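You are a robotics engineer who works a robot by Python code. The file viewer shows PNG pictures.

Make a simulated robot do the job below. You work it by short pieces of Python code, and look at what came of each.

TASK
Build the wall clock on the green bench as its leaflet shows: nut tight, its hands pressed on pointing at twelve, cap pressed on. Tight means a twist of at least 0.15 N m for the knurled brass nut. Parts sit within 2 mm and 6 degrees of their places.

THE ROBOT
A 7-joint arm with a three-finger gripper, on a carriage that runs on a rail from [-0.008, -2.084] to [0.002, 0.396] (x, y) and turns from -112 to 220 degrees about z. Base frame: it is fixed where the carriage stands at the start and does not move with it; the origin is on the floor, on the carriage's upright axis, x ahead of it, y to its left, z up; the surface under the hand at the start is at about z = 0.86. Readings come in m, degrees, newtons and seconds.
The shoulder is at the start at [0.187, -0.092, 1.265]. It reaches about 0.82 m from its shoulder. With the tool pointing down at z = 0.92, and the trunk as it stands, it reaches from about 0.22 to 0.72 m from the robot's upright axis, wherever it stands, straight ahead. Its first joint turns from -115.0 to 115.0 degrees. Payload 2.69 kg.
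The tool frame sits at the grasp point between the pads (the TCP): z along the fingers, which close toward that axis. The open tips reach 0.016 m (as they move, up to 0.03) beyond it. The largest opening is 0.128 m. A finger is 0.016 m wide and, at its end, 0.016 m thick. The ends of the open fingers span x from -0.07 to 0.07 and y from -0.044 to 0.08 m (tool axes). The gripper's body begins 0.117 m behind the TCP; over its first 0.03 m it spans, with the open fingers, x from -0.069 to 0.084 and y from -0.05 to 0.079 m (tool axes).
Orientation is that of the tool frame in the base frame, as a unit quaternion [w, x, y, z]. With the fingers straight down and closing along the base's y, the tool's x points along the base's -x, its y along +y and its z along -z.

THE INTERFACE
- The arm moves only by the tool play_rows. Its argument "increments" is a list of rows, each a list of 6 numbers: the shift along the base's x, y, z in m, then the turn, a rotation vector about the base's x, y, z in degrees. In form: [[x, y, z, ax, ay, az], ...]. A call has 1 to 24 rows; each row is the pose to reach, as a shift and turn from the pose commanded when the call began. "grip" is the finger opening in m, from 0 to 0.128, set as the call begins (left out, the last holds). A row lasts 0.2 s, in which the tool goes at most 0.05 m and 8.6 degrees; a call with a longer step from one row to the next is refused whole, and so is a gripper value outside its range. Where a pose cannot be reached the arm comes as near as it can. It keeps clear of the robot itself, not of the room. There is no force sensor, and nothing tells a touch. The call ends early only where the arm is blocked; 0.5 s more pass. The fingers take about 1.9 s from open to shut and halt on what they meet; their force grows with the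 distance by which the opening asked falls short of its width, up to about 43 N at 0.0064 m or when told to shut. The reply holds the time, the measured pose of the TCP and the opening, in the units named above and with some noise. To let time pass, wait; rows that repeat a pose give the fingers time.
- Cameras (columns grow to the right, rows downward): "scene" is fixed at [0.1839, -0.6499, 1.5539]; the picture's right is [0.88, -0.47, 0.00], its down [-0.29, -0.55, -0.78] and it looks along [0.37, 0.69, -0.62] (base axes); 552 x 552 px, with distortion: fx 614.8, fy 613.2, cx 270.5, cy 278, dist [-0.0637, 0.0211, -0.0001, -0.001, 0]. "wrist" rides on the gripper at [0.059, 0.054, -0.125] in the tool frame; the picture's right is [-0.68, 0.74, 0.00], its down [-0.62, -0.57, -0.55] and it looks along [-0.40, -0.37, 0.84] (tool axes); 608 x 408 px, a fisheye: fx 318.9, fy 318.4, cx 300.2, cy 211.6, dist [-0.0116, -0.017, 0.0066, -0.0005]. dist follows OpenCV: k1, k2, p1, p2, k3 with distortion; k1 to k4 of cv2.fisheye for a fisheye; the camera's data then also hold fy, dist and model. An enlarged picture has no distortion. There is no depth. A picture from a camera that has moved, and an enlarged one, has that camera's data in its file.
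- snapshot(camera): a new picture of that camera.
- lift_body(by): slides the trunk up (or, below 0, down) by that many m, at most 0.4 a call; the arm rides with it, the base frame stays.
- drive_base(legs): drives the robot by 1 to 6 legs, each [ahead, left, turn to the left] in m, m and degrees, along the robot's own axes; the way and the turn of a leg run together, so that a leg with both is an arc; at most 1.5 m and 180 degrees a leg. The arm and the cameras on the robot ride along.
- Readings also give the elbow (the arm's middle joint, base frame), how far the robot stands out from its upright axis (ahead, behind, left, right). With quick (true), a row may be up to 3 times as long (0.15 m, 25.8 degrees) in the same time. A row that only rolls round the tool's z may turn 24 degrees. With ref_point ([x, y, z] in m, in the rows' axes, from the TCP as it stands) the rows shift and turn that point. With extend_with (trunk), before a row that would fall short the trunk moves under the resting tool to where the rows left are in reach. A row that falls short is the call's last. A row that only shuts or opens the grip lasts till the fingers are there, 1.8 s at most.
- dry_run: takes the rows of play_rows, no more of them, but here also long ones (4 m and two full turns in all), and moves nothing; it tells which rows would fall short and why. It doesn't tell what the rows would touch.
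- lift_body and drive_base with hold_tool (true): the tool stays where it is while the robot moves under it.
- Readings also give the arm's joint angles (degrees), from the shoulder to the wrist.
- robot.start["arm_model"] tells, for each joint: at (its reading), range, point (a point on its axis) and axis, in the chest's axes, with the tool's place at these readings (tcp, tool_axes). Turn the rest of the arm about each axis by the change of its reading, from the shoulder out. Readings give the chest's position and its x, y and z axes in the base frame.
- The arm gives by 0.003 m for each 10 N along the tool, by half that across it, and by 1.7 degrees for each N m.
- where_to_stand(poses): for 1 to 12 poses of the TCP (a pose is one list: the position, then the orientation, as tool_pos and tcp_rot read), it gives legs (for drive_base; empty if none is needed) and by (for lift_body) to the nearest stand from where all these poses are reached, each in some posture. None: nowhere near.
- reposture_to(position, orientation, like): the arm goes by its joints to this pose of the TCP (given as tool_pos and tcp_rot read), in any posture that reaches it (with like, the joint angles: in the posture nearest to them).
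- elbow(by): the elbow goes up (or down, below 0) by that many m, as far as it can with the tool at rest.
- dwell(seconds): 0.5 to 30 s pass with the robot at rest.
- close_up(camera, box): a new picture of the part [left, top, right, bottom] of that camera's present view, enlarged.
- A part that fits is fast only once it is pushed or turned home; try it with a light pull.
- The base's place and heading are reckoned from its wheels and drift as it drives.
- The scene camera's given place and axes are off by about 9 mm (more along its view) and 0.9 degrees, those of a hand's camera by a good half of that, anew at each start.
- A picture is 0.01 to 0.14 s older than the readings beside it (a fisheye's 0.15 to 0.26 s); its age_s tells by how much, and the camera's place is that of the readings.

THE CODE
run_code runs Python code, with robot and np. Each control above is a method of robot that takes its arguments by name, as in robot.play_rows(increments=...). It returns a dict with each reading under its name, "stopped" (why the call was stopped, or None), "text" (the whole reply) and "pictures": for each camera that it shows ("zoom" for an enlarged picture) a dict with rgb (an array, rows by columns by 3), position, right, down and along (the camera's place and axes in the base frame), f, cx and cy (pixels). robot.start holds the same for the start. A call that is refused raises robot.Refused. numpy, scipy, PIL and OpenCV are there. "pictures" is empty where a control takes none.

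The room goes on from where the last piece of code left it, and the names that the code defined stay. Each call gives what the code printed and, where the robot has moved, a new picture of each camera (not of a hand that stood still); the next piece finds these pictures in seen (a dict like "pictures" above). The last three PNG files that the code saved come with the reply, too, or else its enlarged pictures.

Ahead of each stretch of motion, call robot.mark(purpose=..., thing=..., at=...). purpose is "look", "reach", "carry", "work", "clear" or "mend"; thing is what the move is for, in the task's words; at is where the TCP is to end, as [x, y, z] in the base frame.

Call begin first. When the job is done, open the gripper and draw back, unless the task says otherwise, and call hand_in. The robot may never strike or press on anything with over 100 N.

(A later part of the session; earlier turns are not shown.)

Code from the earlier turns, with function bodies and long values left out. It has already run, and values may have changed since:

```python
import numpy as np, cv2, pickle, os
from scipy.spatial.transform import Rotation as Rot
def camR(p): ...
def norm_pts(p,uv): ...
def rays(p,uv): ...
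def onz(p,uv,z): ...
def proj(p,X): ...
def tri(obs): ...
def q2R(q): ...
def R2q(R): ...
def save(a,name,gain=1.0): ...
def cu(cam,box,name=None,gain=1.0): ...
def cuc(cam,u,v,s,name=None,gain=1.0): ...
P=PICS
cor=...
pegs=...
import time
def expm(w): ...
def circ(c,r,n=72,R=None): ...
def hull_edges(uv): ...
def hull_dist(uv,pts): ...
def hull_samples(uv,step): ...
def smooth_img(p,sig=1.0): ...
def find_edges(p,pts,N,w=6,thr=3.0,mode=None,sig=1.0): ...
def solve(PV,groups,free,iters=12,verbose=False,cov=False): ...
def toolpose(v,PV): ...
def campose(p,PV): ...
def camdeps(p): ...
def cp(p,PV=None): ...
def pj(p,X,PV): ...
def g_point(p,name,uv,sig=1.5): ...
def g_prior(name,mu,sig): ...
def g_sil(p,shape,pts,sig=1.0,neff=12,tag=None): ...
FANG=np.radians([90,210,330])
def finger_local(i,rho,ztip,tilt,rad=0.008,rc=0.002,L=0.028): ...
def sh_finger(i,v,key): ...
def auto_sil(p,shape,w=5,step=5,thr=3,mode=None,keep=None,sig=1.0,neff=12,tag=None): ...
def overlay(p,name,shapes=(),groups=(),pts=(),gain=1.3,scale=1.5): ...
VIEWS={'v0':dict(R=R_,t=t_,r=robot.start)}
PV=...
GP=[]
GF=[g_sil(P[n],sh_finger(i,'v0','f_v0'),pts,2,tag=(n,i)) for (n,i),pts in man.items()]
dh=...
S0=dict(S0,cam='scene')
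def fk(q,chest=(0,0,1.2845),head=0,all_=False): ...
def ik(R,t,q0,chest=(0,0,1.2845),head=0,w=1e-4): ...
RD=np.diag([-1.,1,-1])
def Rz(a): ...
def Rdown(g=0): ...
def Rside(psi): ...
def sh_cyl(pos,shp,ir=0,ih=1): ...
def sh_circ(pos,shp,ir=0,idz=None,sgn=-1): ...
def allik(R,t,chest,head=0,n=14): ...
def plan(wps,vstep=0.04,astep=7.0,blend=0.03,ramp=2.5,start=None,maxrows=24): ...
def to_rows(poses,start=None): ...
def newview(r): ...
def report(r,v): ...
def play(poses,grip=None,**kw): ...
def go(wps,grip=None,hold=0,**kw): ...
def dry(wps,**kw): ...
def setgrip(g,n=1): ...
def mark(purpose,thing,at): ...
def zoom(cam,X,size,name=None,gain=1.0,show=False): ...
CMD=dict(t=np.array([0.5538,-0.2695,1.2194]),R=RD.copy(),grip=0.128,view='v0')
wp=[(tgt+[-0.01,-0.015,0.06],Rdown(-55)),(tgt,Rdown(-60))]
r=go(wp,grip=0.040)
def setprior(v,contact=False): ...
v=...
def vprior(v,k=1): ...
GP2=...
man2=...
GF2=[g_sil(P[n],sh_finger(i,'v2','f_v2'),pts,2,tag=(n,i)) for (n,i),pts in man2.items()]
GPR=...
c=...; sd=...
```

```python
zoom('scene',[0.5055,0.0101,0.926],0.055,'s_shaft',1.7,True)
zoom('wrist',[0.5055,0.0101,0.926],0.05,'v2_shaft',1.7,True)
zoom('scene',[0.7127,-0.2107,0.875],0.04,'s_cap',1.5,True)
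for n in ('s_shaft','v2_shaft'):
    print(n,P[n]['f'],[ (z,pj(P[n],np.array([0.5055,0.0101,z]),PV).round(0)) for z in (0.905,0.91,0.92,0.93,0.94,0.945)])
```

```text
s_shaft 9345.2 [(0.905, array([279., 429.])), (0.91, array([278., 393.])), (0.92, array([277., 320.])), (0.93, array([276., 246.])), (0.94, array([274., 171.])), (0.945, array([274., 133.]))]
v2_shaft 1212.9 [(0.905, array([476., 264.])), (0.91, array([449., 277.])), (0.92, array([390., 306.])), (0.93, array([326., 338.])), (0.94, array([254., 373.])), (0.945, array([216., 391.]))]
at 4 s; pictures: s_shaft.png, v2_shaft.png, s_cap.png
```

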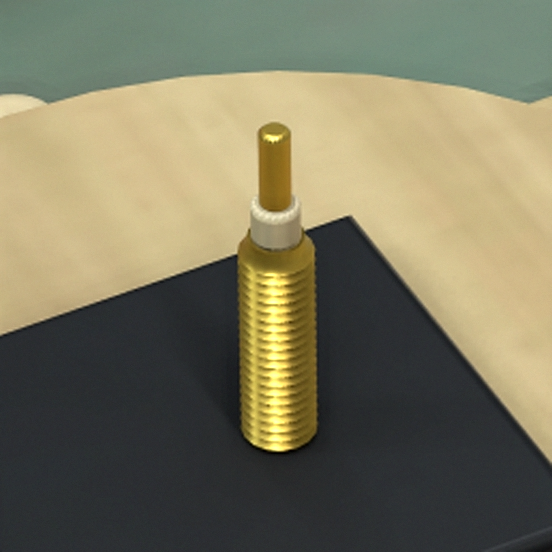

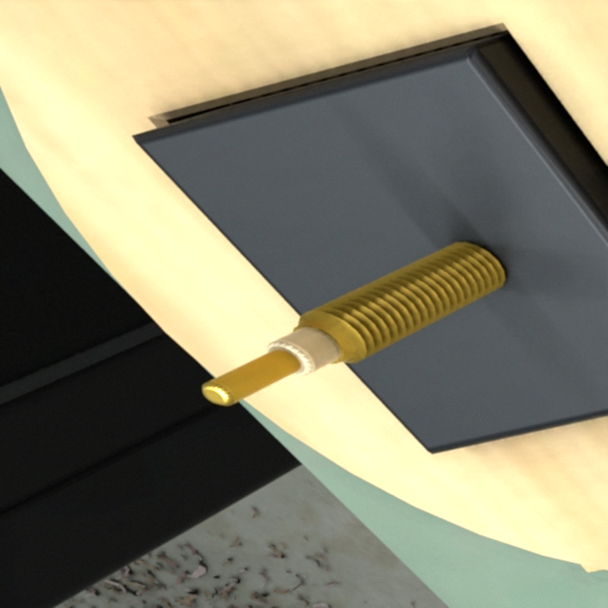

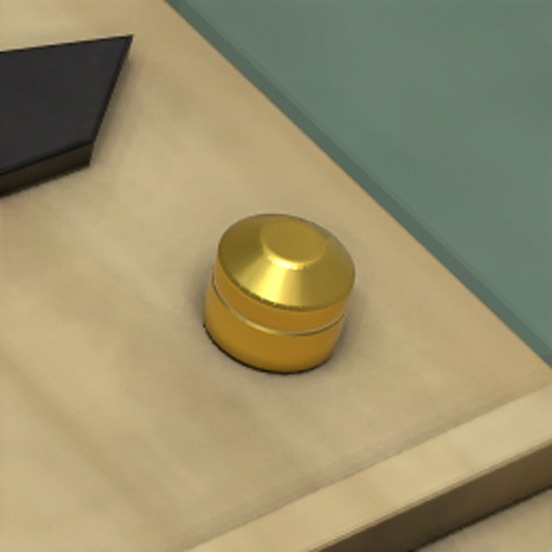

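```python
lib6=r'''
def rev(c,prof,n=48,R=None):
    a=np.linspace(0,2*np.pi,n,endpoint=False); prof=np.asarray(prof,float)
    L=np.stack([prof[:,0,None]*np.cos(a),prof[:,0,None]*np.sin(a),prof[:,1,None]+0*a],-1).reshape(-1,3)
    if R is not None: L=L@R.T
    return L+np.asarray(c,float)
def pegprof(s):
    r,h,hd=s[:3]; th=np.radians([0,15,30,45,60,75,90])
    return [(r-0.0006,0),(r,0.0006)]+[(r-hd*(1-np.cos(t))*s[3],h-hd+hd*np.sin(t)) for t in th]
def sh_peg(k): return (lambda PV:rev([PV[k][0],PV[k][1],PV['ztab'][0]],pegprof(PV['pegS']),32)),[k,'ztab','pegS']
def washprof(s,rc=0.0004): return [(s[0]-rc,0),(s[0],-rc),(s[0],-s[1]+rc),(s[0]-rc,-s[1])]
def sh_wash(k): return (lambda PV:rev(PV[k][:3],washprof(PV[k+'S']),60)),[k,k+'S']
def sh_screw(k): return (lambda PV:rev([PV[k][0],PV[k][1],PV['screwS'][2]],[(PV['screwS'][0],0),(PV['screwS'][0],-PV['screwS'][1])])),[k,'screwS']
def sh_puck(): return (lambda PV:circ(PV['puck'][:3],PV['puck'][3],160)),['puck']
def sh_bush():
    def fn(PV):
        s=PV['shS']; return rev([PV['shaft'][0],PV['shaft'][1],0],[(s[0],s[1]),(s[0],s[2])])
    return fn,['shaft','shS']
def sh_pin():
    def fn(PV):
        s=PV['shS']; z=PV['shaft'][2]; return rev([PV['shaft'][0],PV['shaft'][1],0],[(s[3],z-0.0095),(s[3],z-0.0006),(s[3]-0.0006,z)])
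    return fn,['shaft','shS']
def capprof(s): return [(s[2],0),(s[0],-s[3]),(s[0],-s[1])]
def sh_cap(k='cap'): return (lambda PV:rev(PV[k][:3],capprof(PV['capS']))),[k,'capS']
def dialframe(PV,k):
    d=PV[k]; return expm([d[4],d[5],0])@expm([0,0,d[3]]), d[:3]
def holexy(h,r): a=-np.radians(30*h); return np.array([r*np.cos(a),r*np.sin(a),0])
def sh_hole(k,h):
    def fn(PV):
        R,t=dialframe(PV,k); s=PV['dialS']
        return circ(holexy(h,s[0]) if h else [0,0,0],s[1] if h else s[2],48)@R.T+t
    return fn,[k,'dialS']
def sh_dialc(k,which):
    def fn(PV):
        R,t=dialframe(PV,k); s=PV['dialS']
        prof={'in':[(s[3],0)],'out':[(s[4],-s[5])],'all':[(s[4],-s[5]),(s[4],-s[6]),(s[3],0)]}[which]
        return rev([0,0,0],prof,180)@R.T+t
    return fn,[k,'dialS']
def finger_mask_hulls(v,key):
    f=PV[key]; R,t=toolpose(v,PV); out=[]
    for i in range(3):
        e=np.array([np.cos(FANG[i]),np.sin(FANG[i]),0]); ez=np.array([0,0,1.])
        A=rev(f[0]*e+f[1]*ez,[(0.0088,0.0005),(0.0088,-0.036)],16)
        B=rev((f[0]+0.004)*e+f[1]*ez,[(0.0145,-0.028),(0.0145,-0.088)],16)
        C=np.vstack([circ((f[0]+0.004)*e+(f[1]-0.08)*ez,0.013,16),circ(0.03*e-0.112*ez,0.013,16)])
        out.append([X@R.T+t for X in (A,B,C)])
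    return out
def occl(p,hulls,margin=3):
    R,t=campose(p,PV); H=[]
    for X in hulls:
        c=(X-t)@R
        if (c[:,2]>0.004).sum()>=3: H.append(pj(p,X[c[:,2]>0.004],PV))
    def keep(pts,N):
        k=np.ones(len(pts),bool)
        for uv in H: k&=hull_dist(uv,pts)>margin
        return k
    return keep
def fkeep(p,key=None,skip=None):
    v=p['view']; key=key or 'f_'+v
    if key not in PV: key='f_v0'
    hs=finger_mask_hulls(v,key); L=[]
    for i,h in enumerate(hs):
        if skip is None: L+=h
        elif i==skip: L+=h[1:]
        else:
            R,t=campose(p,PV)
            if np.linalg.norm(h[0].mean(0)-t)<np.linalg.norm(hs[skip][0].mean(0)-t): L+=h
    return occl(p,L)
def fing_obs(p,w=4,key=None,sig=1.0,neff=8):
    v=p['view']; key=key or 'f_'+v; G=[]
    for i in range(3):
        G.append(auto_sil(p,sh_finger(i,v,key),w=w,step=5,thr=2,keep=fkeep(p,key,i),sig=sig,neff=neff,tag=('fing',v,i)))
    return [g for g in G if g]
def stat(G):
    for g in G:
        r=g['f'](PV); print(g['tag'],len(r),'med %.2f mad %.2f'%(np.median(r),np.median(abs(r))),end=' | ')
    print()
'''
open('lib6.py','w').write(lib6); exec(lib6)
PV['ztab']=np.array([0.859]); PV['pegS']=np.array([0.0068,0.023,0.006,1.0])
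for k,uv in pegs.items(): PV[k]=onz(cp(S0),uv,0.859)[:2]
pegpx={'k1':(273,82),'c1':(200,116),'c2':(167,201),'c3':(246,293),'gold':(354,290),'k2':(186,362),'c4':(411,398),'c5':(487,527),'k3':(32,522)}
for k,uv in pegpx.items(): PV[k]=onz(cp(P['s_pegs']),uv,0.859)[:2]
PV['c6']=onz(cp(P['s_wash']),(48,376),0.859)[:2]; PV['c7']=onz(cp(P['s_dial']),(150,366),0.859)[:2]*0+onz(cp(P['dial'],PV) if 'dial' in P else cp(S0),(193,307),0.859)[:2]
PV['c8']=tri([(cp(P['s_jig']),(193,127)),(cp(P['v2_jig']),(197,100))])[0]; print(PV['c8']); PV['c8']=PV['c8'][:2]
PEGS=['gold','k1','k2','k3']+['c%d'%i for i in range(1,9)]
PV['screwD']=onz(cp(P['s_jig']),(194,449),0.8675)
PV['screwS']=np.array([0.0038,0.0005,0.8675]); PV['puck']=np.array([0.5055,0.0101,0.902,0.064]); PV['shS']=np.array([0.004,0.9055,0.9285,0.0017])
PV['capS']=np.array([0.0065,0.012,0.003,0.002])
c=onz(cp(P['s_dial']),list(dh.values()),0.908).mean(0)
PV['dial0']=np.r_[c,np.radians(24.7),0,0]; PV['dialS']=np.array([0.0715,0.0075,0.0048,0.089,0.1035,0.006,0.016])
PV['rubS'][1]=0.002;PV['bwS'][1]=0.0015
zoom('scene',[PV['c7'][0],PV['c7'][1],0.87],0.1,'s_c7')
overlay(P['s_jig'],'o1',[sh_puck(),sh_bush(),sh_pin(),sh_peg('k3'),sh_peg('c8')]+[sh_screw('screw'+k) for k in 'ABD'])
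overlay(P['s_dial'],'o2',[sh_hole('dial0',h) for h in range(13)]+[sh_dialc('dial0',w) for w in ('in','out','all')])
overlay(P['v2_jig'],'o3',[sh_puck(),sh_bush(),sh_pin(),sh_peg('c8')]+[sh_screw('screw'+k) for k in 'ABC'])
```

```text
[0.5156 0.0974 0.8783]
at 4 s; pictures: o1.png, o2.png, o3.png
```

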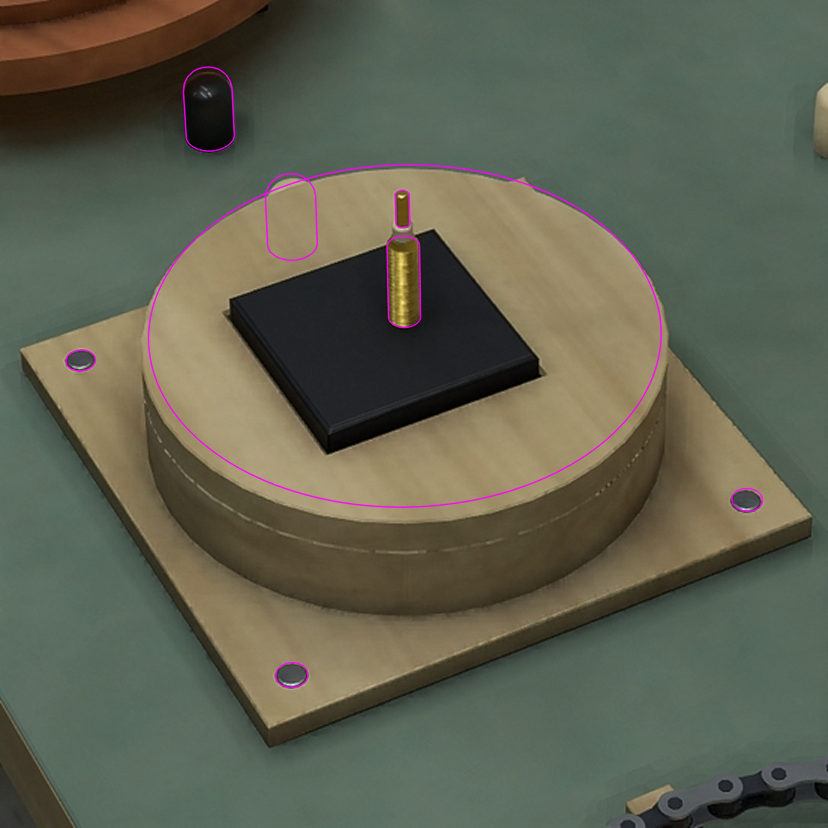

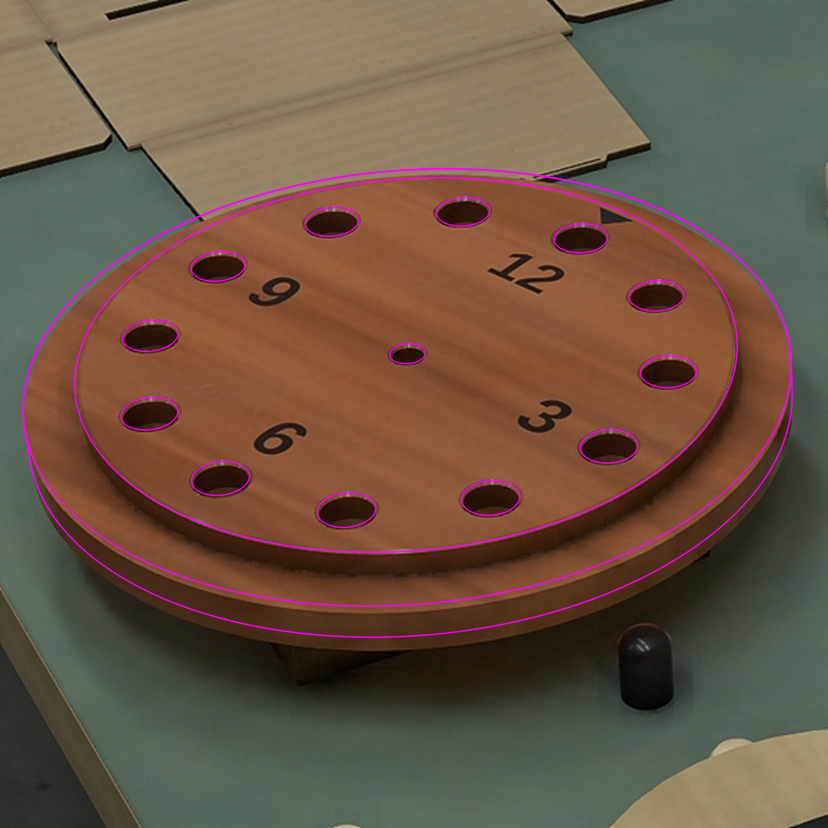

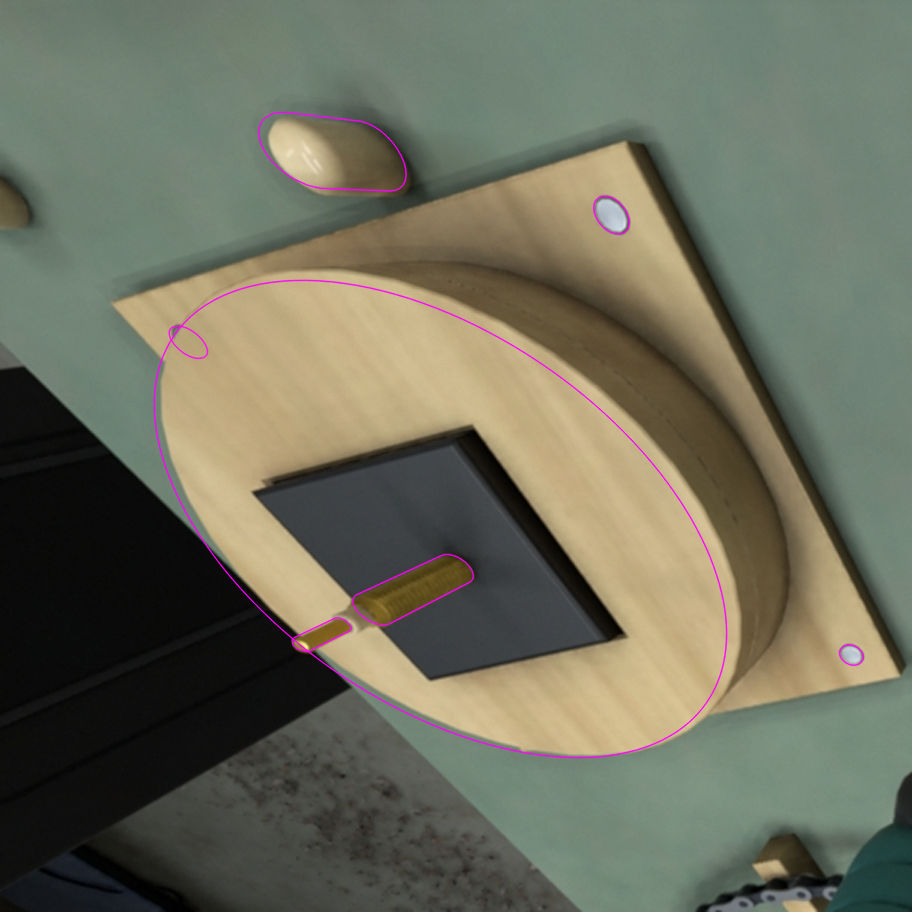

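```python
PV['puck']=np.array([0.5055,0.0101,0.8995,0.0655]); PV['dialS']=np.array([0.0715,0.0068,0.0043,0.088,0.103,0.008,0.020]); PV['pegS'][1]=0.022
P['v1_far']['view']='v1'
SH={'puck':sh_puck(),'bush':sh_bush(),'pin':sh_pin(),'cap':sh_cap(),'rub':sh_wash('rub'),'bw':sh_wash('bw'),'nut':sh_wash('nut')}
for k in 'ABCD': SH['screw'+k]=sh_screw('screw'+k)
for k in PEGS: SH[k]=sh_peg(k)
for h in range(13): SH['h%d'%h]=sh_hole('dial0',h)
for w in ('in','out','all'): SH['d'+w]=sh_dialc('dial0',w)
OBS={'s_jig':['puck','screwA','screwB','screwD','k3'],'s_shaft':['bush','pin'],'v2_shaft':['bush','pin'],'v2_jig':['puck','screwB','screwC','c8'],
'w_l1':['puck','screwA','screwB','screwC','c7','k3','k2','c3','c2','gold','c4','c5','h1','h2','h3','din','dall'],
's_dial':['h%d'%h for h in range(13)]+['din','dout','dall'],'s_pegs':['k1','c1','c2','c3','gold','k2','c4','c5'],'s_c7':['c7'],
's_wash':['rub','bw','nut','c6'],'w_wash':['rub','bw','nut','c6'],'v1_wash':['rub','bw','nut','c6'],'v2_wash':['rub','bw'],'v2_wf':['rub','bw'],'v2_sf':['rub','nut','bw'],'s_cap':['cap'],'w_hands':['cap'],'v1_hands':['cap'],'v2_hands':['cap'],'v2_pegs':['c5'],'v1_far':['c4','c5']}
FOBS=['s_f12','s_f3','w_f1','w_f2','w_f3','v2_wf','v2_sf']
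PV['f_v1']=PV['f_v0']
def obs_groups(OBS,w):
    G=[]
    for n,L in OBS.items():
        p=P[n]; keep=fkeep(p) if p['cam']=='wrist' else None
        for k in L:
            g=auto_sil(p,SH[k],w=w,step=4 if k not in('puck','din','dout','dall') else 8,keep=keep,sig=0.8,neff=8 if k not in('puck','din','dout','dall') else 16,tag=(n,k))
            if g: G.append(g)
    return G
GPR=[g_prior('scene',np.zeros(6),[0.012]*3+[0.008]*3),g_prior('mount',np.zeros(6),[0.008]*3+[0.005]*3),g_prior('f_v0',[0.072,0.016,0],[0.0005,0.0005,0.05]),g_prior('fshape',[0.008,0.002],[0.0003,0.002]),g_prior('f_v2',[0.028,0.03,0],[0.003,0.0005,0.05]),
 g_prior('dial0',[0.5,0.26,0.9,0.4,0,0],[1,1,1,1,1e-4,1e-4]),g_prior('pegS',[0.0068,0.022,0.006,1],[0.01,0.01,0.01,0.3]),g_prior('screwS',[0.0038,0.0005,0.8675],[0.01,0.0005,0.01]),g_prior('shS',[0.004,0.9055,0.9285,0.0017],[0.001,0.003,0.003,0.001])]
FREE=['scene','mount','f_v0','f_v2','fshape','v0','v1','v2','puck','shaft','shS','cap','capS','rub','bw','nut','rubS','bwS','nutS','screwS','ztab','pegS','dial0','dialS']+['screw'+k for k in 'ABCD']+PEGS+['hourhub','minhub','mintip','leafc','minTail','hourTail']
GPm=[g for g in GP if g['tag'][1] in ('hourhub','minhub','mintip','leafc','minTail','hourTail')]
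t0=time.time()
for w in (8,6,4,3):
    G=obs_groups(OBS,w)
    for n in FOBS: G+=fing_obs(P[n],w=min(w,4))
    c,sd=solve(PV,G+GPm+GPR+[vprior(v) for v in VIEWS],FREE,4,cov=True); print(w,c,time.time()-t0)
for k in FREE: print(k,PV[k],sd[k]*1000)
stat(G)
for i,n in enumerate(['s_dial','w_l1','v2_wf']): overlay(P[n],'o%d'%i,[SH[k] for k in OBS[n]],G)
```

```text
8 464.34022539734815 8.218271255493164
6 398.94381567285564 15.809677600860596
4 299.5355226750572 23.167489528656006
3 258.2481431362547 30.74212908744812
scene [-0.0073  0.0136  0.0058 -0.0054  0.011  -0.0015] [0.6511 0.6293 1.2066 1.2055 1.2221 1.2796]
mount [ 0.0032 -0.0111  0.0035  0.0051 -0.0016 -0.0007] [0.975  0.9144 0.4322 0.2074 0.1977 0.5862]
f_v0 [0.0721 0.016  0.0227] [0.1753 0.3527 7.4199]
f_v2 [0.028  0.03   0.0221] [ 0.1049  0.353  12.8291]
fshape [0.0079 0.0024] [0.0298 0.4345]
v0 [ 0.0003 -0.0006  0.0006  0.0005 -0.0001  0.0004] [1.0652 0.9277 1.1582 0.4707 0.4731 0.496 ]
v1 [ 0.0003  0.0004 -0.0003  0.0002  0.0004 -0.    ] [1.3255 1.4765 1.1975 0.5191 0.5053 0.5064]
v2 [ 0.0003  0.0015 -0.0009 -0.0006 -0.0003 -0.0004] [1.2725 1.3175 1.2695 0.5054 0.551  0.5375]
puck [0.5052 0.0094 0.8988 0.066 ] [0.5419 0.644  0.7338 0.1544]
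shaft [0.5053 0.0094 0.9457] [0.5337 0.6361 0.6805]
shS [0.0039 0.9056 0.9297 0.0017] [0.0278 0.722  0.7071 0.0248]
cap [ 0.7141 -0.211   0.8735] [ 0.5334  0.4673 10.2675]
capS [ 0.0065  0.0062  0.0064 -0.0029] [    0.0442    10.2597 31622.7766    10.2616]
rub [ 0.6882 -0.0413  0.8774] [0.5099 0.5558 0.7422]
bw [ 0.6957 -0.0865  0.877 ] [0.5064 0.508  0.7509]
nut [ 0.7236 -0.0614  0.8766] [0.5606 0.5611 0.7809]
rubS [0.014  0.0023 0.0043] [    0.053      0.2048 31622.7766]
bwS [0.0101 0.0012 0.0042] [    0.0786     0.2594 31622.7766]
nutS [0.0118 0.0097 0.0049] [    0.0756     0.2351 31622.7766]
screwS [ 0.0034 -0.      0.8674] [0.1014 0.3312 0.7897]
ztab [0.8595] [0.7894]
pegS [0.0069 0.0204 0.0042 1.0964] [  0.04     0.6064   0.7746 197.8661]
dial0 [ 0.4958  0.255   0.9082  0.4339 -0.     -0.    ] [0.7198 1.1611 0.817  1.547  0.0997 0.0997]
dialS [0.0712 0.0071 0.0042 0.0881 0.1032 0.0071 0.0191] [0.1708 0.0444 0.1615 0.2141 0.2447 0.1088 0.1781]
screwA [0.4421 0.073  0.8676] [    0.6573     0.805  31622.7766]
screwB [ 0.5684 -0.0538  0.8669] [    0.5021     0.5682 31622.7766]
screwC [0.5687 0.0724 0.8674] [    0.57       0.7477 31622.7766]
screwD [ 0.4422 -0.0534  0.8675] [    0.6184     0.6316 31622.7766]
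gold [0.7059 0.2271] [0.7287 1.0941]
k1 [0.761  0.3991] [0.9541 1.5241]
k2 [0.6175 0.2147] [0.6636 1.0533]
k3 [0.5148 0.1485] [0.6299 0.9329]
c1 [0.7158 0.3887] [0.904  1.4893]
c2 [0.6671 0.3293] [0.7895 1.3117]
c3 [0.6634 0.2474] [0.7162 1.1336]
c4 [0.6868 0.1482] [0.6457 0.9234]
c5 [0.6691 0.0622] [0.5539 0.7227]
c6 [ 0.6354 -0.0529] [0.4801 0.5409]
c7 [0.4168 0.1109] [0.6857 0.8702]
c8 [0.5155 0.0956] [0.6776 0.7943]
hourhub [ 0.6878 -0.1822  0.8715] [0.874  0.6724 1.385 ]
minhub [ 0.6538 -0.2569  0.8715] [0.7801 0.6263 1.2676]
mintip [ 0.7115 -0.2474  0.8711] [0.9072 0.6511 1.3266]
leafc [0.7939 0.2253 0.8586] [5.1028 6.853  6.0428]
minTail [ 0.6354 -0.2559  0.8705] [0.7473 0.6211 1.2557]
hourTail [ 0.669  -0.1814  0.8713] [0.8293 0.6636 1.3688]
('s_jig', 'puck') 116 med 0.12 mad 0.24 | ('s_jig', 'screwA') 12 med 0.29 mad 1.24 | ('s_jig', 'screwB') 13 med 0.66 mad 0.75 | ('s_jig', 'screwD') 13 med 0.57 mad 0.79 | ('s_jig', 'k3') 36 med -0.34 mad 0.34 | ('s_shaft', 'bush') 129 med 0.03 mad 0.33 | ('s_shaft', 'pin') 56 med -0.07 mad 0.39 | ('v2_shaft', 'bush') 111 med -0.04 mad 0.11 | ('v2_shaft', 'pin') 58 med -0.12 mad 0.31 | ('v2_jig', 'puck') 134 med -0.01 mad 0.27 | ('v2_jig', 'screwB') 10 med -0.87 mad 0.87 | ('v2_jig', 'screwC') 17 med -0.65 mad 0.65 | ('v2_jig', 'c8') 50 med 0.13 mad 0.50 | ('w_l1', 'puck') 79 med -0.08 mad 0.30 | ('w_l1', 'screwA') 10 med 0.70 mad 0.71 | ('w_l1', 'screwB') 6 med -1.63 mad 1.63 | ('w_l1', 'screwC') 8 med 0.68 mad 0.68 | ('w_l1', 'c7') 37 med -0.05 mad 0.33 | ('w_l1', 'k3') 32 med -0.43 mad 0.45 | ('w_l1', 'k2') 32 med -0.25 mad 0.25 | ('w_l1', 'c3') 30 med -0.36 mad 0.39 | ('w_l1', 'c2') 41 med -0.24 mad 0.32 | ('w_l1', 'gold') 28 med -0.12 mad 0.32 | ('w_l1', 'c4') 23 med -0.52 mad 0.52 | ('w_l1', 'c5') 17 med -0.55 mad 0.55 |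 ('w_l1', 'h1') 23 med 0.12 mad 0.12 | ('w_l1', 'h2') 27 med 0.07 mad 0.08 | ('w_l1', 'h3') 27 med 0.17 mad 0.19 | ('w_l1', 'din') 41 med -0.06 mad 0.21 | ('w_l1', 'dall') 58 med 0.02 mad 0.17 | ('s_dial', 'h0') 13 med -0.02 mad 0.10 | ('s_dial', 'h1') 22 med -0.08 mad 0.15 | ('s_dial', 'h2') 23 med -0.05 mad 0.15 | ('s_dial', 'h3') 24 med -0.06 mad 0.08 | ('s_dial', 'h4') 24 med 0.03 mad 0.13 | ('s_dial', 'h5') 24 med -0.03 mad 0.12 | ('s_dial', 'h6') 24 med -0.08 mad 0.14 | ('s_dial', 'h7') 23 med -0.13 mad 0.17 | ('s_dial', 'h8') 23 med -0.20 mad 0.25 | ('s_dial', 'h9') 22 med -0.23 mad 0.26 | ('s_dial', 'h10') 21 med -0.18 mad 0.23 | ('s_dial', 'h11') 21 med -0.19 mad 0.26 | ('s_dial', 'h12') 22 med -0.14 mad 0.15 | ('s_dial', 'din') 91 med 0.09 mad 0.17 | ('s_dial', 'dout') 161 med -0.00 mad 0.09 | ('s_dial', 'dall') 164 med 0.04 mad 0.10 | ('s_pegs', 'k1') 34 med -0.11 mad 0.12 | ('s_pegs', 'c1') 29 med -0.31 mad 0.34 | ('s_pegs', 'c2') 30 med -0.42 mad 0.44 | ('s_pegs', 'c3') 34 med -0.27 mad 0.39 | ('s_pegs', 'gold') 37 med 0.06 mad 0.14 | ('s_pegs', 'k2') 38 med -0.01 mad 0.06 | ('s_pegs', 'c4') 36 med -0.06 mad 0.15 | ('s_pegs', 'c5') 36 med -0.02 mad 0.31 | ('s_c7', 'c7') 77 med 0.77 mad 0.77 | ('s_wash', 'rub') 73 med 0.17 mad 0.22 | ('s_wash', 'bw') 54 med 0.90 mad 0.90 | ('s_wash', 'nut') 89 med 0.02 mad 0.33 | ('s_wash', 'c6') 69 med 0.66 mad 0.66 | ('w_wash', 'rub') 126 med -0.08 mad 0.22 | ('w_wash', 'bw') 63 med -0.08 mad 0.40 | ('w_wash', 'nut') 76 med 0.01 mad 0.45 | ('w_wash', 'c6') 61 med 0.35 mad 0.53 | ('v1_wash', 'rub') 128 med 0.03 mad 0.13 | ('v1_wash', 'bw') 44 med 0.05 mad 0.26 | ('v1_wash', 'nut') 73 med 0.02 mad 0.36 | ('v1_wash', 'c6') 51 med 0.17 mad 0.49 | ('v2_wash', 'rub') 116 med -0.01 mad 0.11 | ('v2_wash', 'bw') 32 med -0.40 mad 0.40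 | ('v2_wf', 'rub') 106 med -0.04 mad 0.12 | ('v2_wf', 'bw') 30 med -0.41 mad 0.41 | ('v2_sf', 'rub') 60 med -0.02 mad 0.14 | ('v2_sf', 'nut') 73 med -0.05 mad 0.22 | ('v2_sf', 'bw') 44 med 0.52 mad 0.52 | ('s_cap', 'cap') 123 med 0.03 mad 0.30 | ('w_hands', 'cap') 46 med -0.04 mad 0.27 | ('v1_hands', 'cap') 54 med -0.06 mad 0.29 | ('v2_pegs', 'c5') 34 med -0.08 mad 0.19 | ('v1_far', 'c4') 30 med -0.43 mad 0.43 | ('v1_far', 'c5') 23 med -0.51 mad 0.51 | ('fing', 'v0', 0) 53 med 0.13 mad 0.22 | ('fing', 'v0', 2) 56 med -0.08 mad 0.27 | ('fing', 'v0', 1) 65 med 0.11 mad 0.16 | ('fing', 'v0', 0) 54 med -0.16 mad 0.36 | ('fing', 'v0', 2) 71 med 0.03 mad 0.27 | ('fing', 'v0', 1) 85 med -0.03 mad 0.20 | ('fing', 'v2', 0) 25 med 0.09 mad 0.20 | ('fing', 'v2', 1) 51 med -0.11 mad 0.14 | ('fing', 'v2', 2) 36 med -0.05 mad 0.21 | ('fing', 'v2', 0) 17 med -0.13 mad 0.13 | ('fing', 'v2', 1) 34 med -0.13 mad 0.18 | ('fing', 'v2', 2) 37 med 0.06 mad 0.16 |
at 4 s; pictures: o0.png, o1.png, o2.png
```

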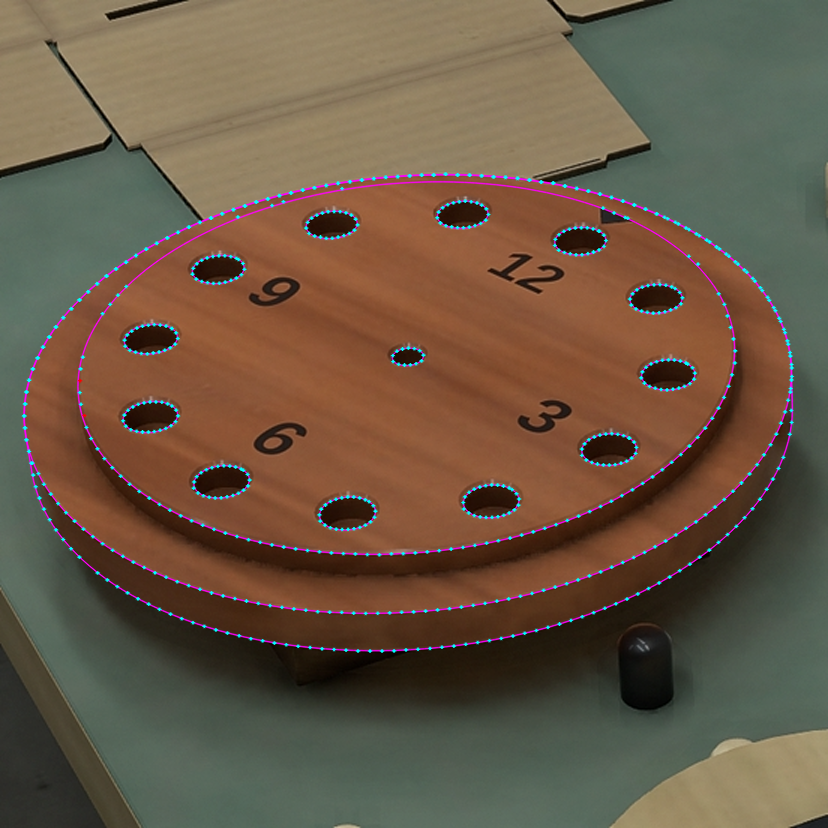

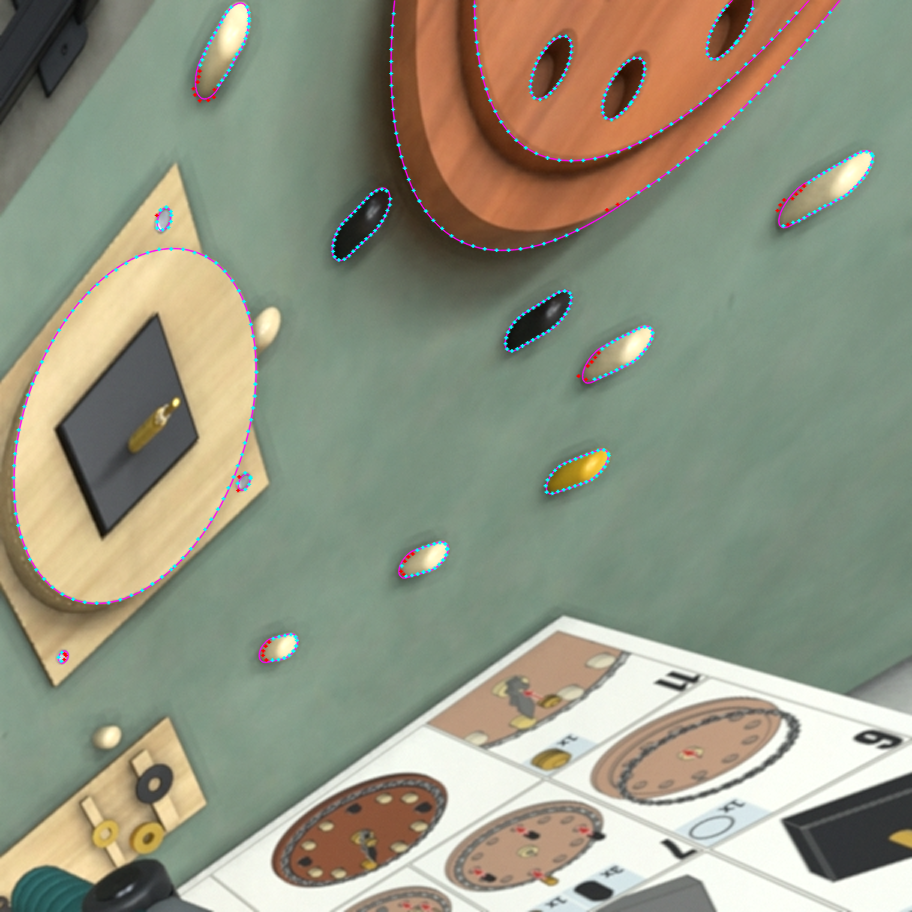

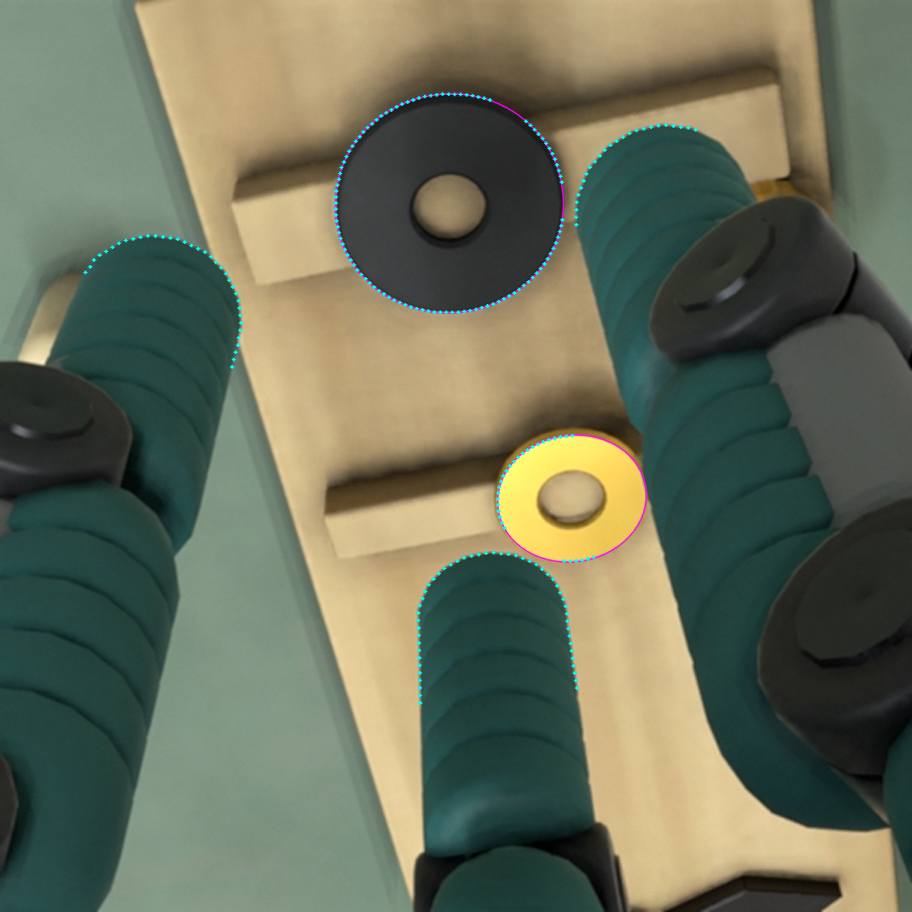

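```python
GFIX=list(G)
print('rail1',onz(cp(P['v2_wash']),[(69,246),(85,306),(466,163),(473,229)],0.8752))
print('rail2',onz(cp(P['v2_wash']),[(136,474),(143,506)],0.8752))
def tp(v=None):
    return toolpose(v or CMD['view'],PV)
def bias(v=None):
    v=v or CMD['view']; R,t=tp(v); c=VIEWS[v]['cmd']
    return t-c[0], np.degrees(Rot.from_matrix(R@c[1].T).as_rotvec())
for v in VIEWS: print(v,bias(v)[0]*1000,bias(v)[1])
R,t=tp(); tip=t+R[:,2]*0.030; print('tip',tip)
```

```text
rail1 [[ 0.6625 -0.0352  0.8752]
 [ 0.6621 -0.0465  0.8752]
 [ 0.7296 -0.0358  0.8752]
 [ 0.7295 -0.0474  0.8752]]
rail2 [[ 0.6623 -0.0821  0.8752]
 [ 0.6618 -0.0895  0.8752]]
v0 [ 0.4468 -0.1094  0.4491] [ 0.0184 -0.0915  0.033 ]
v1 [0.3052 0.1798 0.1613] [ 0.0183 -0.0926 -0.0193]
v2 [-0.6628 -1.0514 -0.4906] [-0.1396  0.0435 -0.0494]
tip [ 0.6863 -0.0391  0.9245]
at 4 s; pictures: none, as the robot has not moved
```

```python
d=np.array([0.6882,-0.0373,0.8733])-tip
r=go([(CMD['t']+[d[0],d[1],-0.03],None),(CMD['t']+d,None,0.012)],grip=0.044,vstep=0.02,blend=0.01)
v=CMD['view']
zoom('wrist',[0.690,-0.05,0.878],0.085,v+'_wf',1.3,True)
zoom('scene',[0.690,-0.045,0.885],0.10,v+'_sf',1.6,True)
```

```text
v3 t=5.8 stop: None cmd [ 0.6889 -0.0362  0.9038] read-cmd [ 0.7 -1.  -0.9] cam-cmd [ 0.6  1.7 -0.6] rot [-0.4  -0.04 -0.15] w 0.0442 q [7.4, -5.5, 65.7, 65.8, -15.4, 56.7, 43.4] chest [-0.0002, 0.0001, 1.2256]
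at 6 s; pictures: scene, wrist, v3_wf.png, v3_sf.png
```

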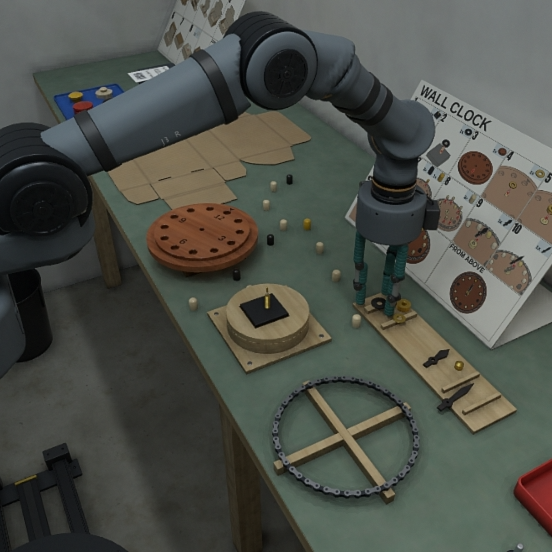

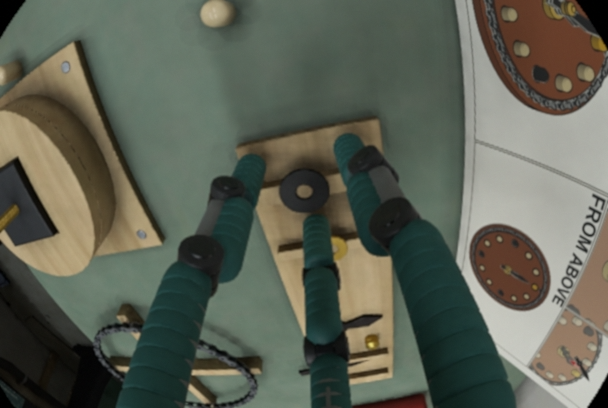

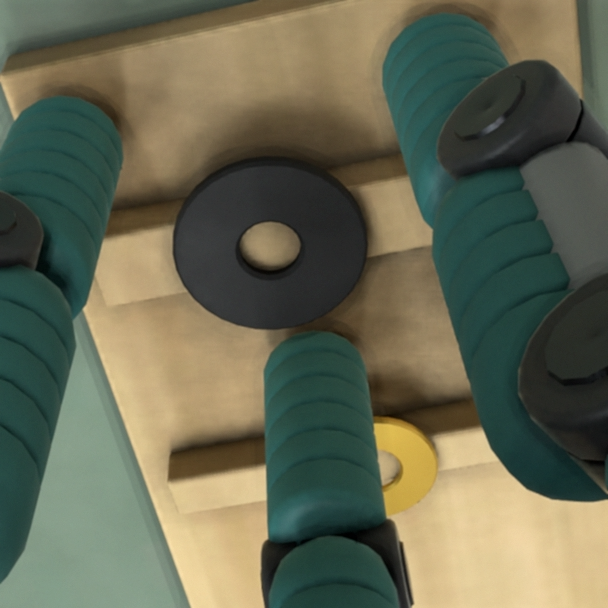

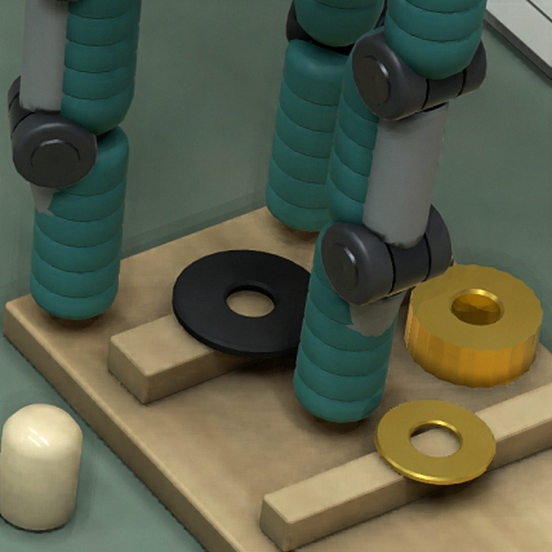

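```python
def ztip(rho):
    return 0.030-(rho-0.028)**2*0.014/0.044**2
def initview(v,ref=None,contact=False):
    setprior(v,contact); V=VIEWS[v]; w=V['r']['width']
    if ref and not contact:
        b,e=bias(ref); Rw=expm(np.radians(e))@V['cmd'][1]
        PV[v]=np.r_[Rot.from_matrix(Rw@V['R'].T).as_rotvec(),V['cmd'][0]+b-V['t']]
    rho=w/2+0.008; PV['f_'+v]=np.array([rho,ztip(rho),0.02])
def locate(v,obs,fobs=(),ws=(12,8,5,3),extra=None,free=(),k=1,ffree=True,verbose=True):
    f0=PV['f_'+v].copy()
    for w in ws:
        G=obs_groups(obs,w)
        for n in fobs: G+=fing_obs(P[n],w=min(w,8) if P[n]['cam']=='scene' else min(w,5))
        if extra: G+=[g for g in extra(w) if g]
        c,sd=solve(PV,G+[vprior(v,k),g_prior('f_'+v,f0,[0.001,0.001,0.02])],[v]+(['f_'+v] if ffree else [])+list(free),4,cov=True)
    VIEWS[v]['G']=G
    R,t=tp(v)
    if verbose:
        print(v,'bias',(bias(v)[0]*1000).round(2),bias(v)[1].round(2),'sd',(sd[v][3:]*1000).round(2),'f',PV['f_'+v],'tip',t+R[:,2]*PV['f_'+v][1]); 
        print('  mad',{g['tag'][-2:] if g['tag'][0]=='fing' else g['tag']:(len(g['pts']),round(float(np.median(abs(g['f'](PV)))),2)) for g in G if 'pts' in g})
    return G
def tipc(v=None):
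    v=v or CMD['view']; R,t=tp(v); return t+R[:,2]*PV['f_'+v][1]
def wz(X,size,name): return zoom('wrist',X,size,CMD['view']+'_'+name)
initview('v3','v2')
wz([0.569,0.073,0.867],0.05,'sC');wz([0.568,-0.054,0.867],0.05,'sB');wz([0.669,0.062,0.87],0.05,'c5');wz([0.714,-0.211,0.875],0.05,'cap')
G=locate('v3',{'v3_wf':['rub','bw'],'v3_sC':['screwC'],'v3_sB':['screwB'],'v3_c5':['c5'],'v3_cap':['cap']},['v3_wf','v3_sf'])
```

```text
v3 bias [ 0.5  -0.17 -0.52] [-0.26  0.03 -0.2 ] sd [0.04 0.06 0.07] f [0.03   0.0302 0.0213] tip [ 0.6894 -0.0365  0.873 ]
  mad {('v3_wf', 'rub'): (51, 1.16), ('v3_wf', 'bw'): (11, 0.95), ('v3_sC', 'screwC'): (35, 1.27), ('v3_sB', 'screwB'): (30, 0.87), ('v3_c5', 'c5'): (31, 1.75), ('v3', 0): (25, 0.3), ('v3', 1): (46, 0.25), ('v3', 2): (48, 0.31)}
at 6 s; pictures: 080_zoom.png, 081_zoom.png, 082_zoom.png
```

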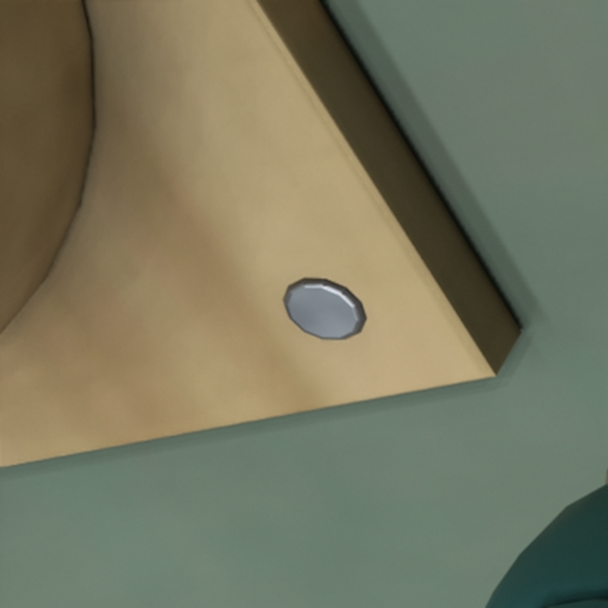

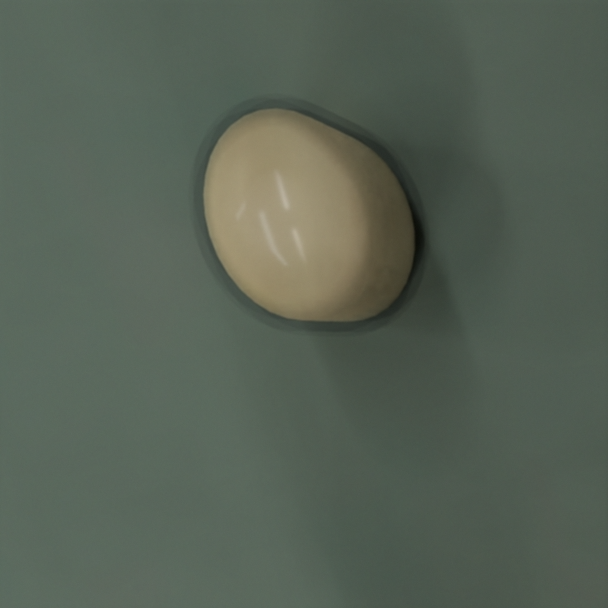

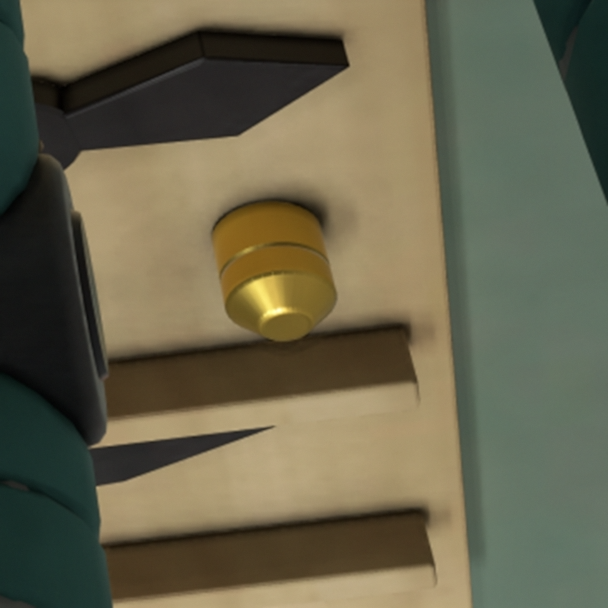

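```python
t=CMD['t']+[-0.0008,-0.0008,0]
r=play([(t,CMD['R'])]*3,grip=0.024)
v=CMD['view']
zoom('wrist',[0.690,-0.045,0.878],0.07,v+'_wf',1.3,True)
zoom('scene',[0.690,-0.045,0.885],0.09,v+'_sf',1.6,True)
```

```text
v4 t=6.5 stop: None cmd [ 0.6881 -0.037   0.9038] read-cmd [ 0.8 -1.4  1.4] cam-cmd [0.4 0.8 0.5] rot [-0.31 -0.1  -0.12] w 0.0276 q [7.5, -5.5, 65.4, 66.1, -15.3, 56.7, 43.3] chest [-0.0002, 0.0001, 1.2256]
at 7 s; pictures: scene, wrist, v4_wf.png, v4_sf.png
```

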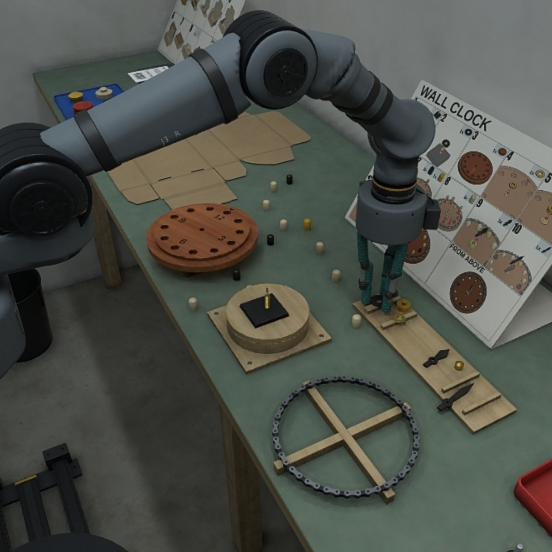

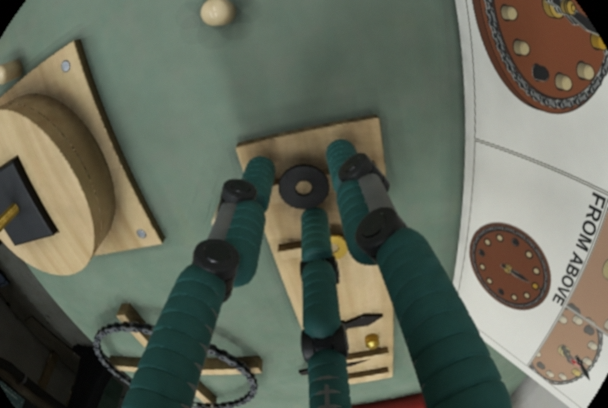

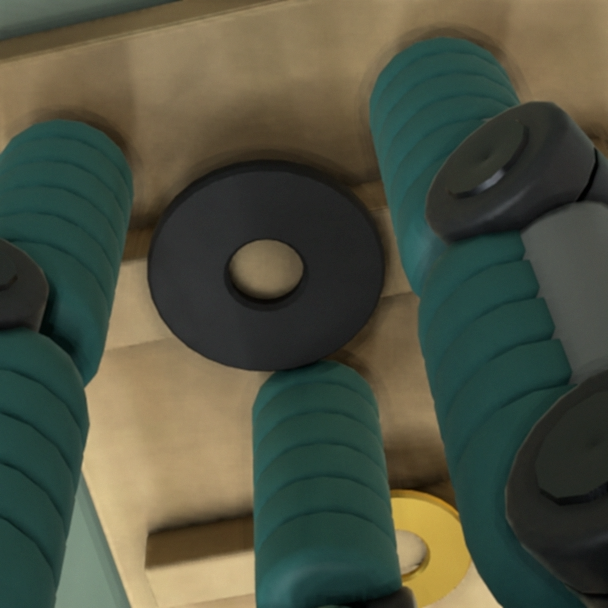

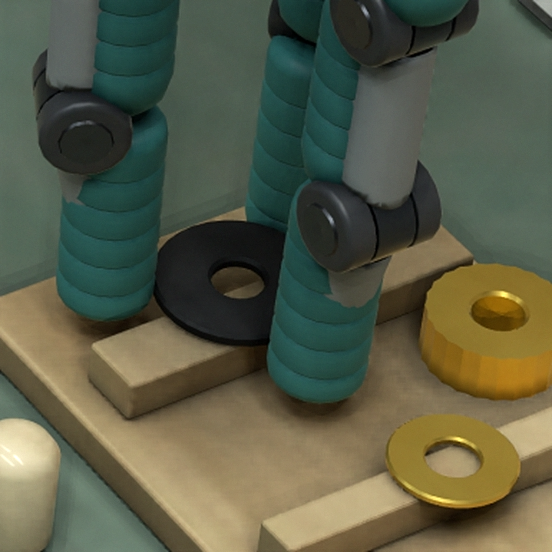

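```python
p=zoom('wrist',[0.690,-0.045,0.878],0.07,'v4_wf2',1.3,True); print(p['age_s'],P['v4_wf']['age_s'],p['position'],P['v4_wf']['position'])
```

```text
0.217 0.217 [0.7074 0.042  1.0281] [0.7074 0.042  1.0281]
at 7 s; pictures: v4_wf2.png
```

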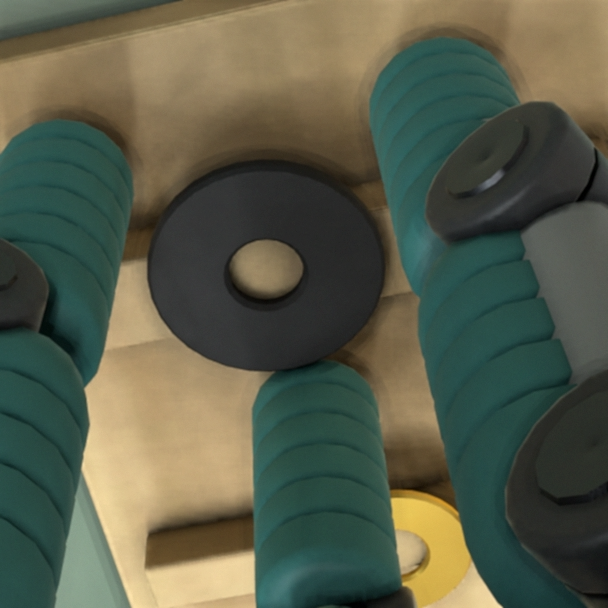

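```python
S=PV['shaft'][:2].copy(); b=np.array([0.0,-0.0003,-0.0005])
mark('carry','rubber washer',[S[0],S[1],0.937])
t0=CMD['t'].copy(); hov=np.array([S[0],S[1],0.978])-b
wp=[(t0+[0,0,0.07],None,0.025),(hov+[0.01,-0.003,0.025],Rdown(-30)),(hov,Rdown(-30),0.015)]
print(dry(wp))
r=go(wp,hold=1,blend=[0.05,0.02])
v=CMD['view']; initview(v,'v3')
zoom('wrist',[S[0],S[1],0.935],0.075,v+'_wf',1.3,True)
zoom('scene',[S[0],S[1],0.945],0.10,v+'_sf',1.6,True)
```

```text
(12, 'every row is in reach')
v5 t=9.2 stop: None cmd [0.5053 0.0097 0.9785] read-cmd [ 0.6 -0.1 -1.4] cam-cmd [ 0.   0.2 -1. ] rot [ 0.32 -0.09 -0.22] w 0.0276 q [10.2, -17.2, 29.2, 127.7, -6.0, 26.8, 29.6] chest [-0.0002, 0.0001, 1.2256]
at 9 s; pictures: scene, wrist, v5_wf.png, v5_sf.png
```

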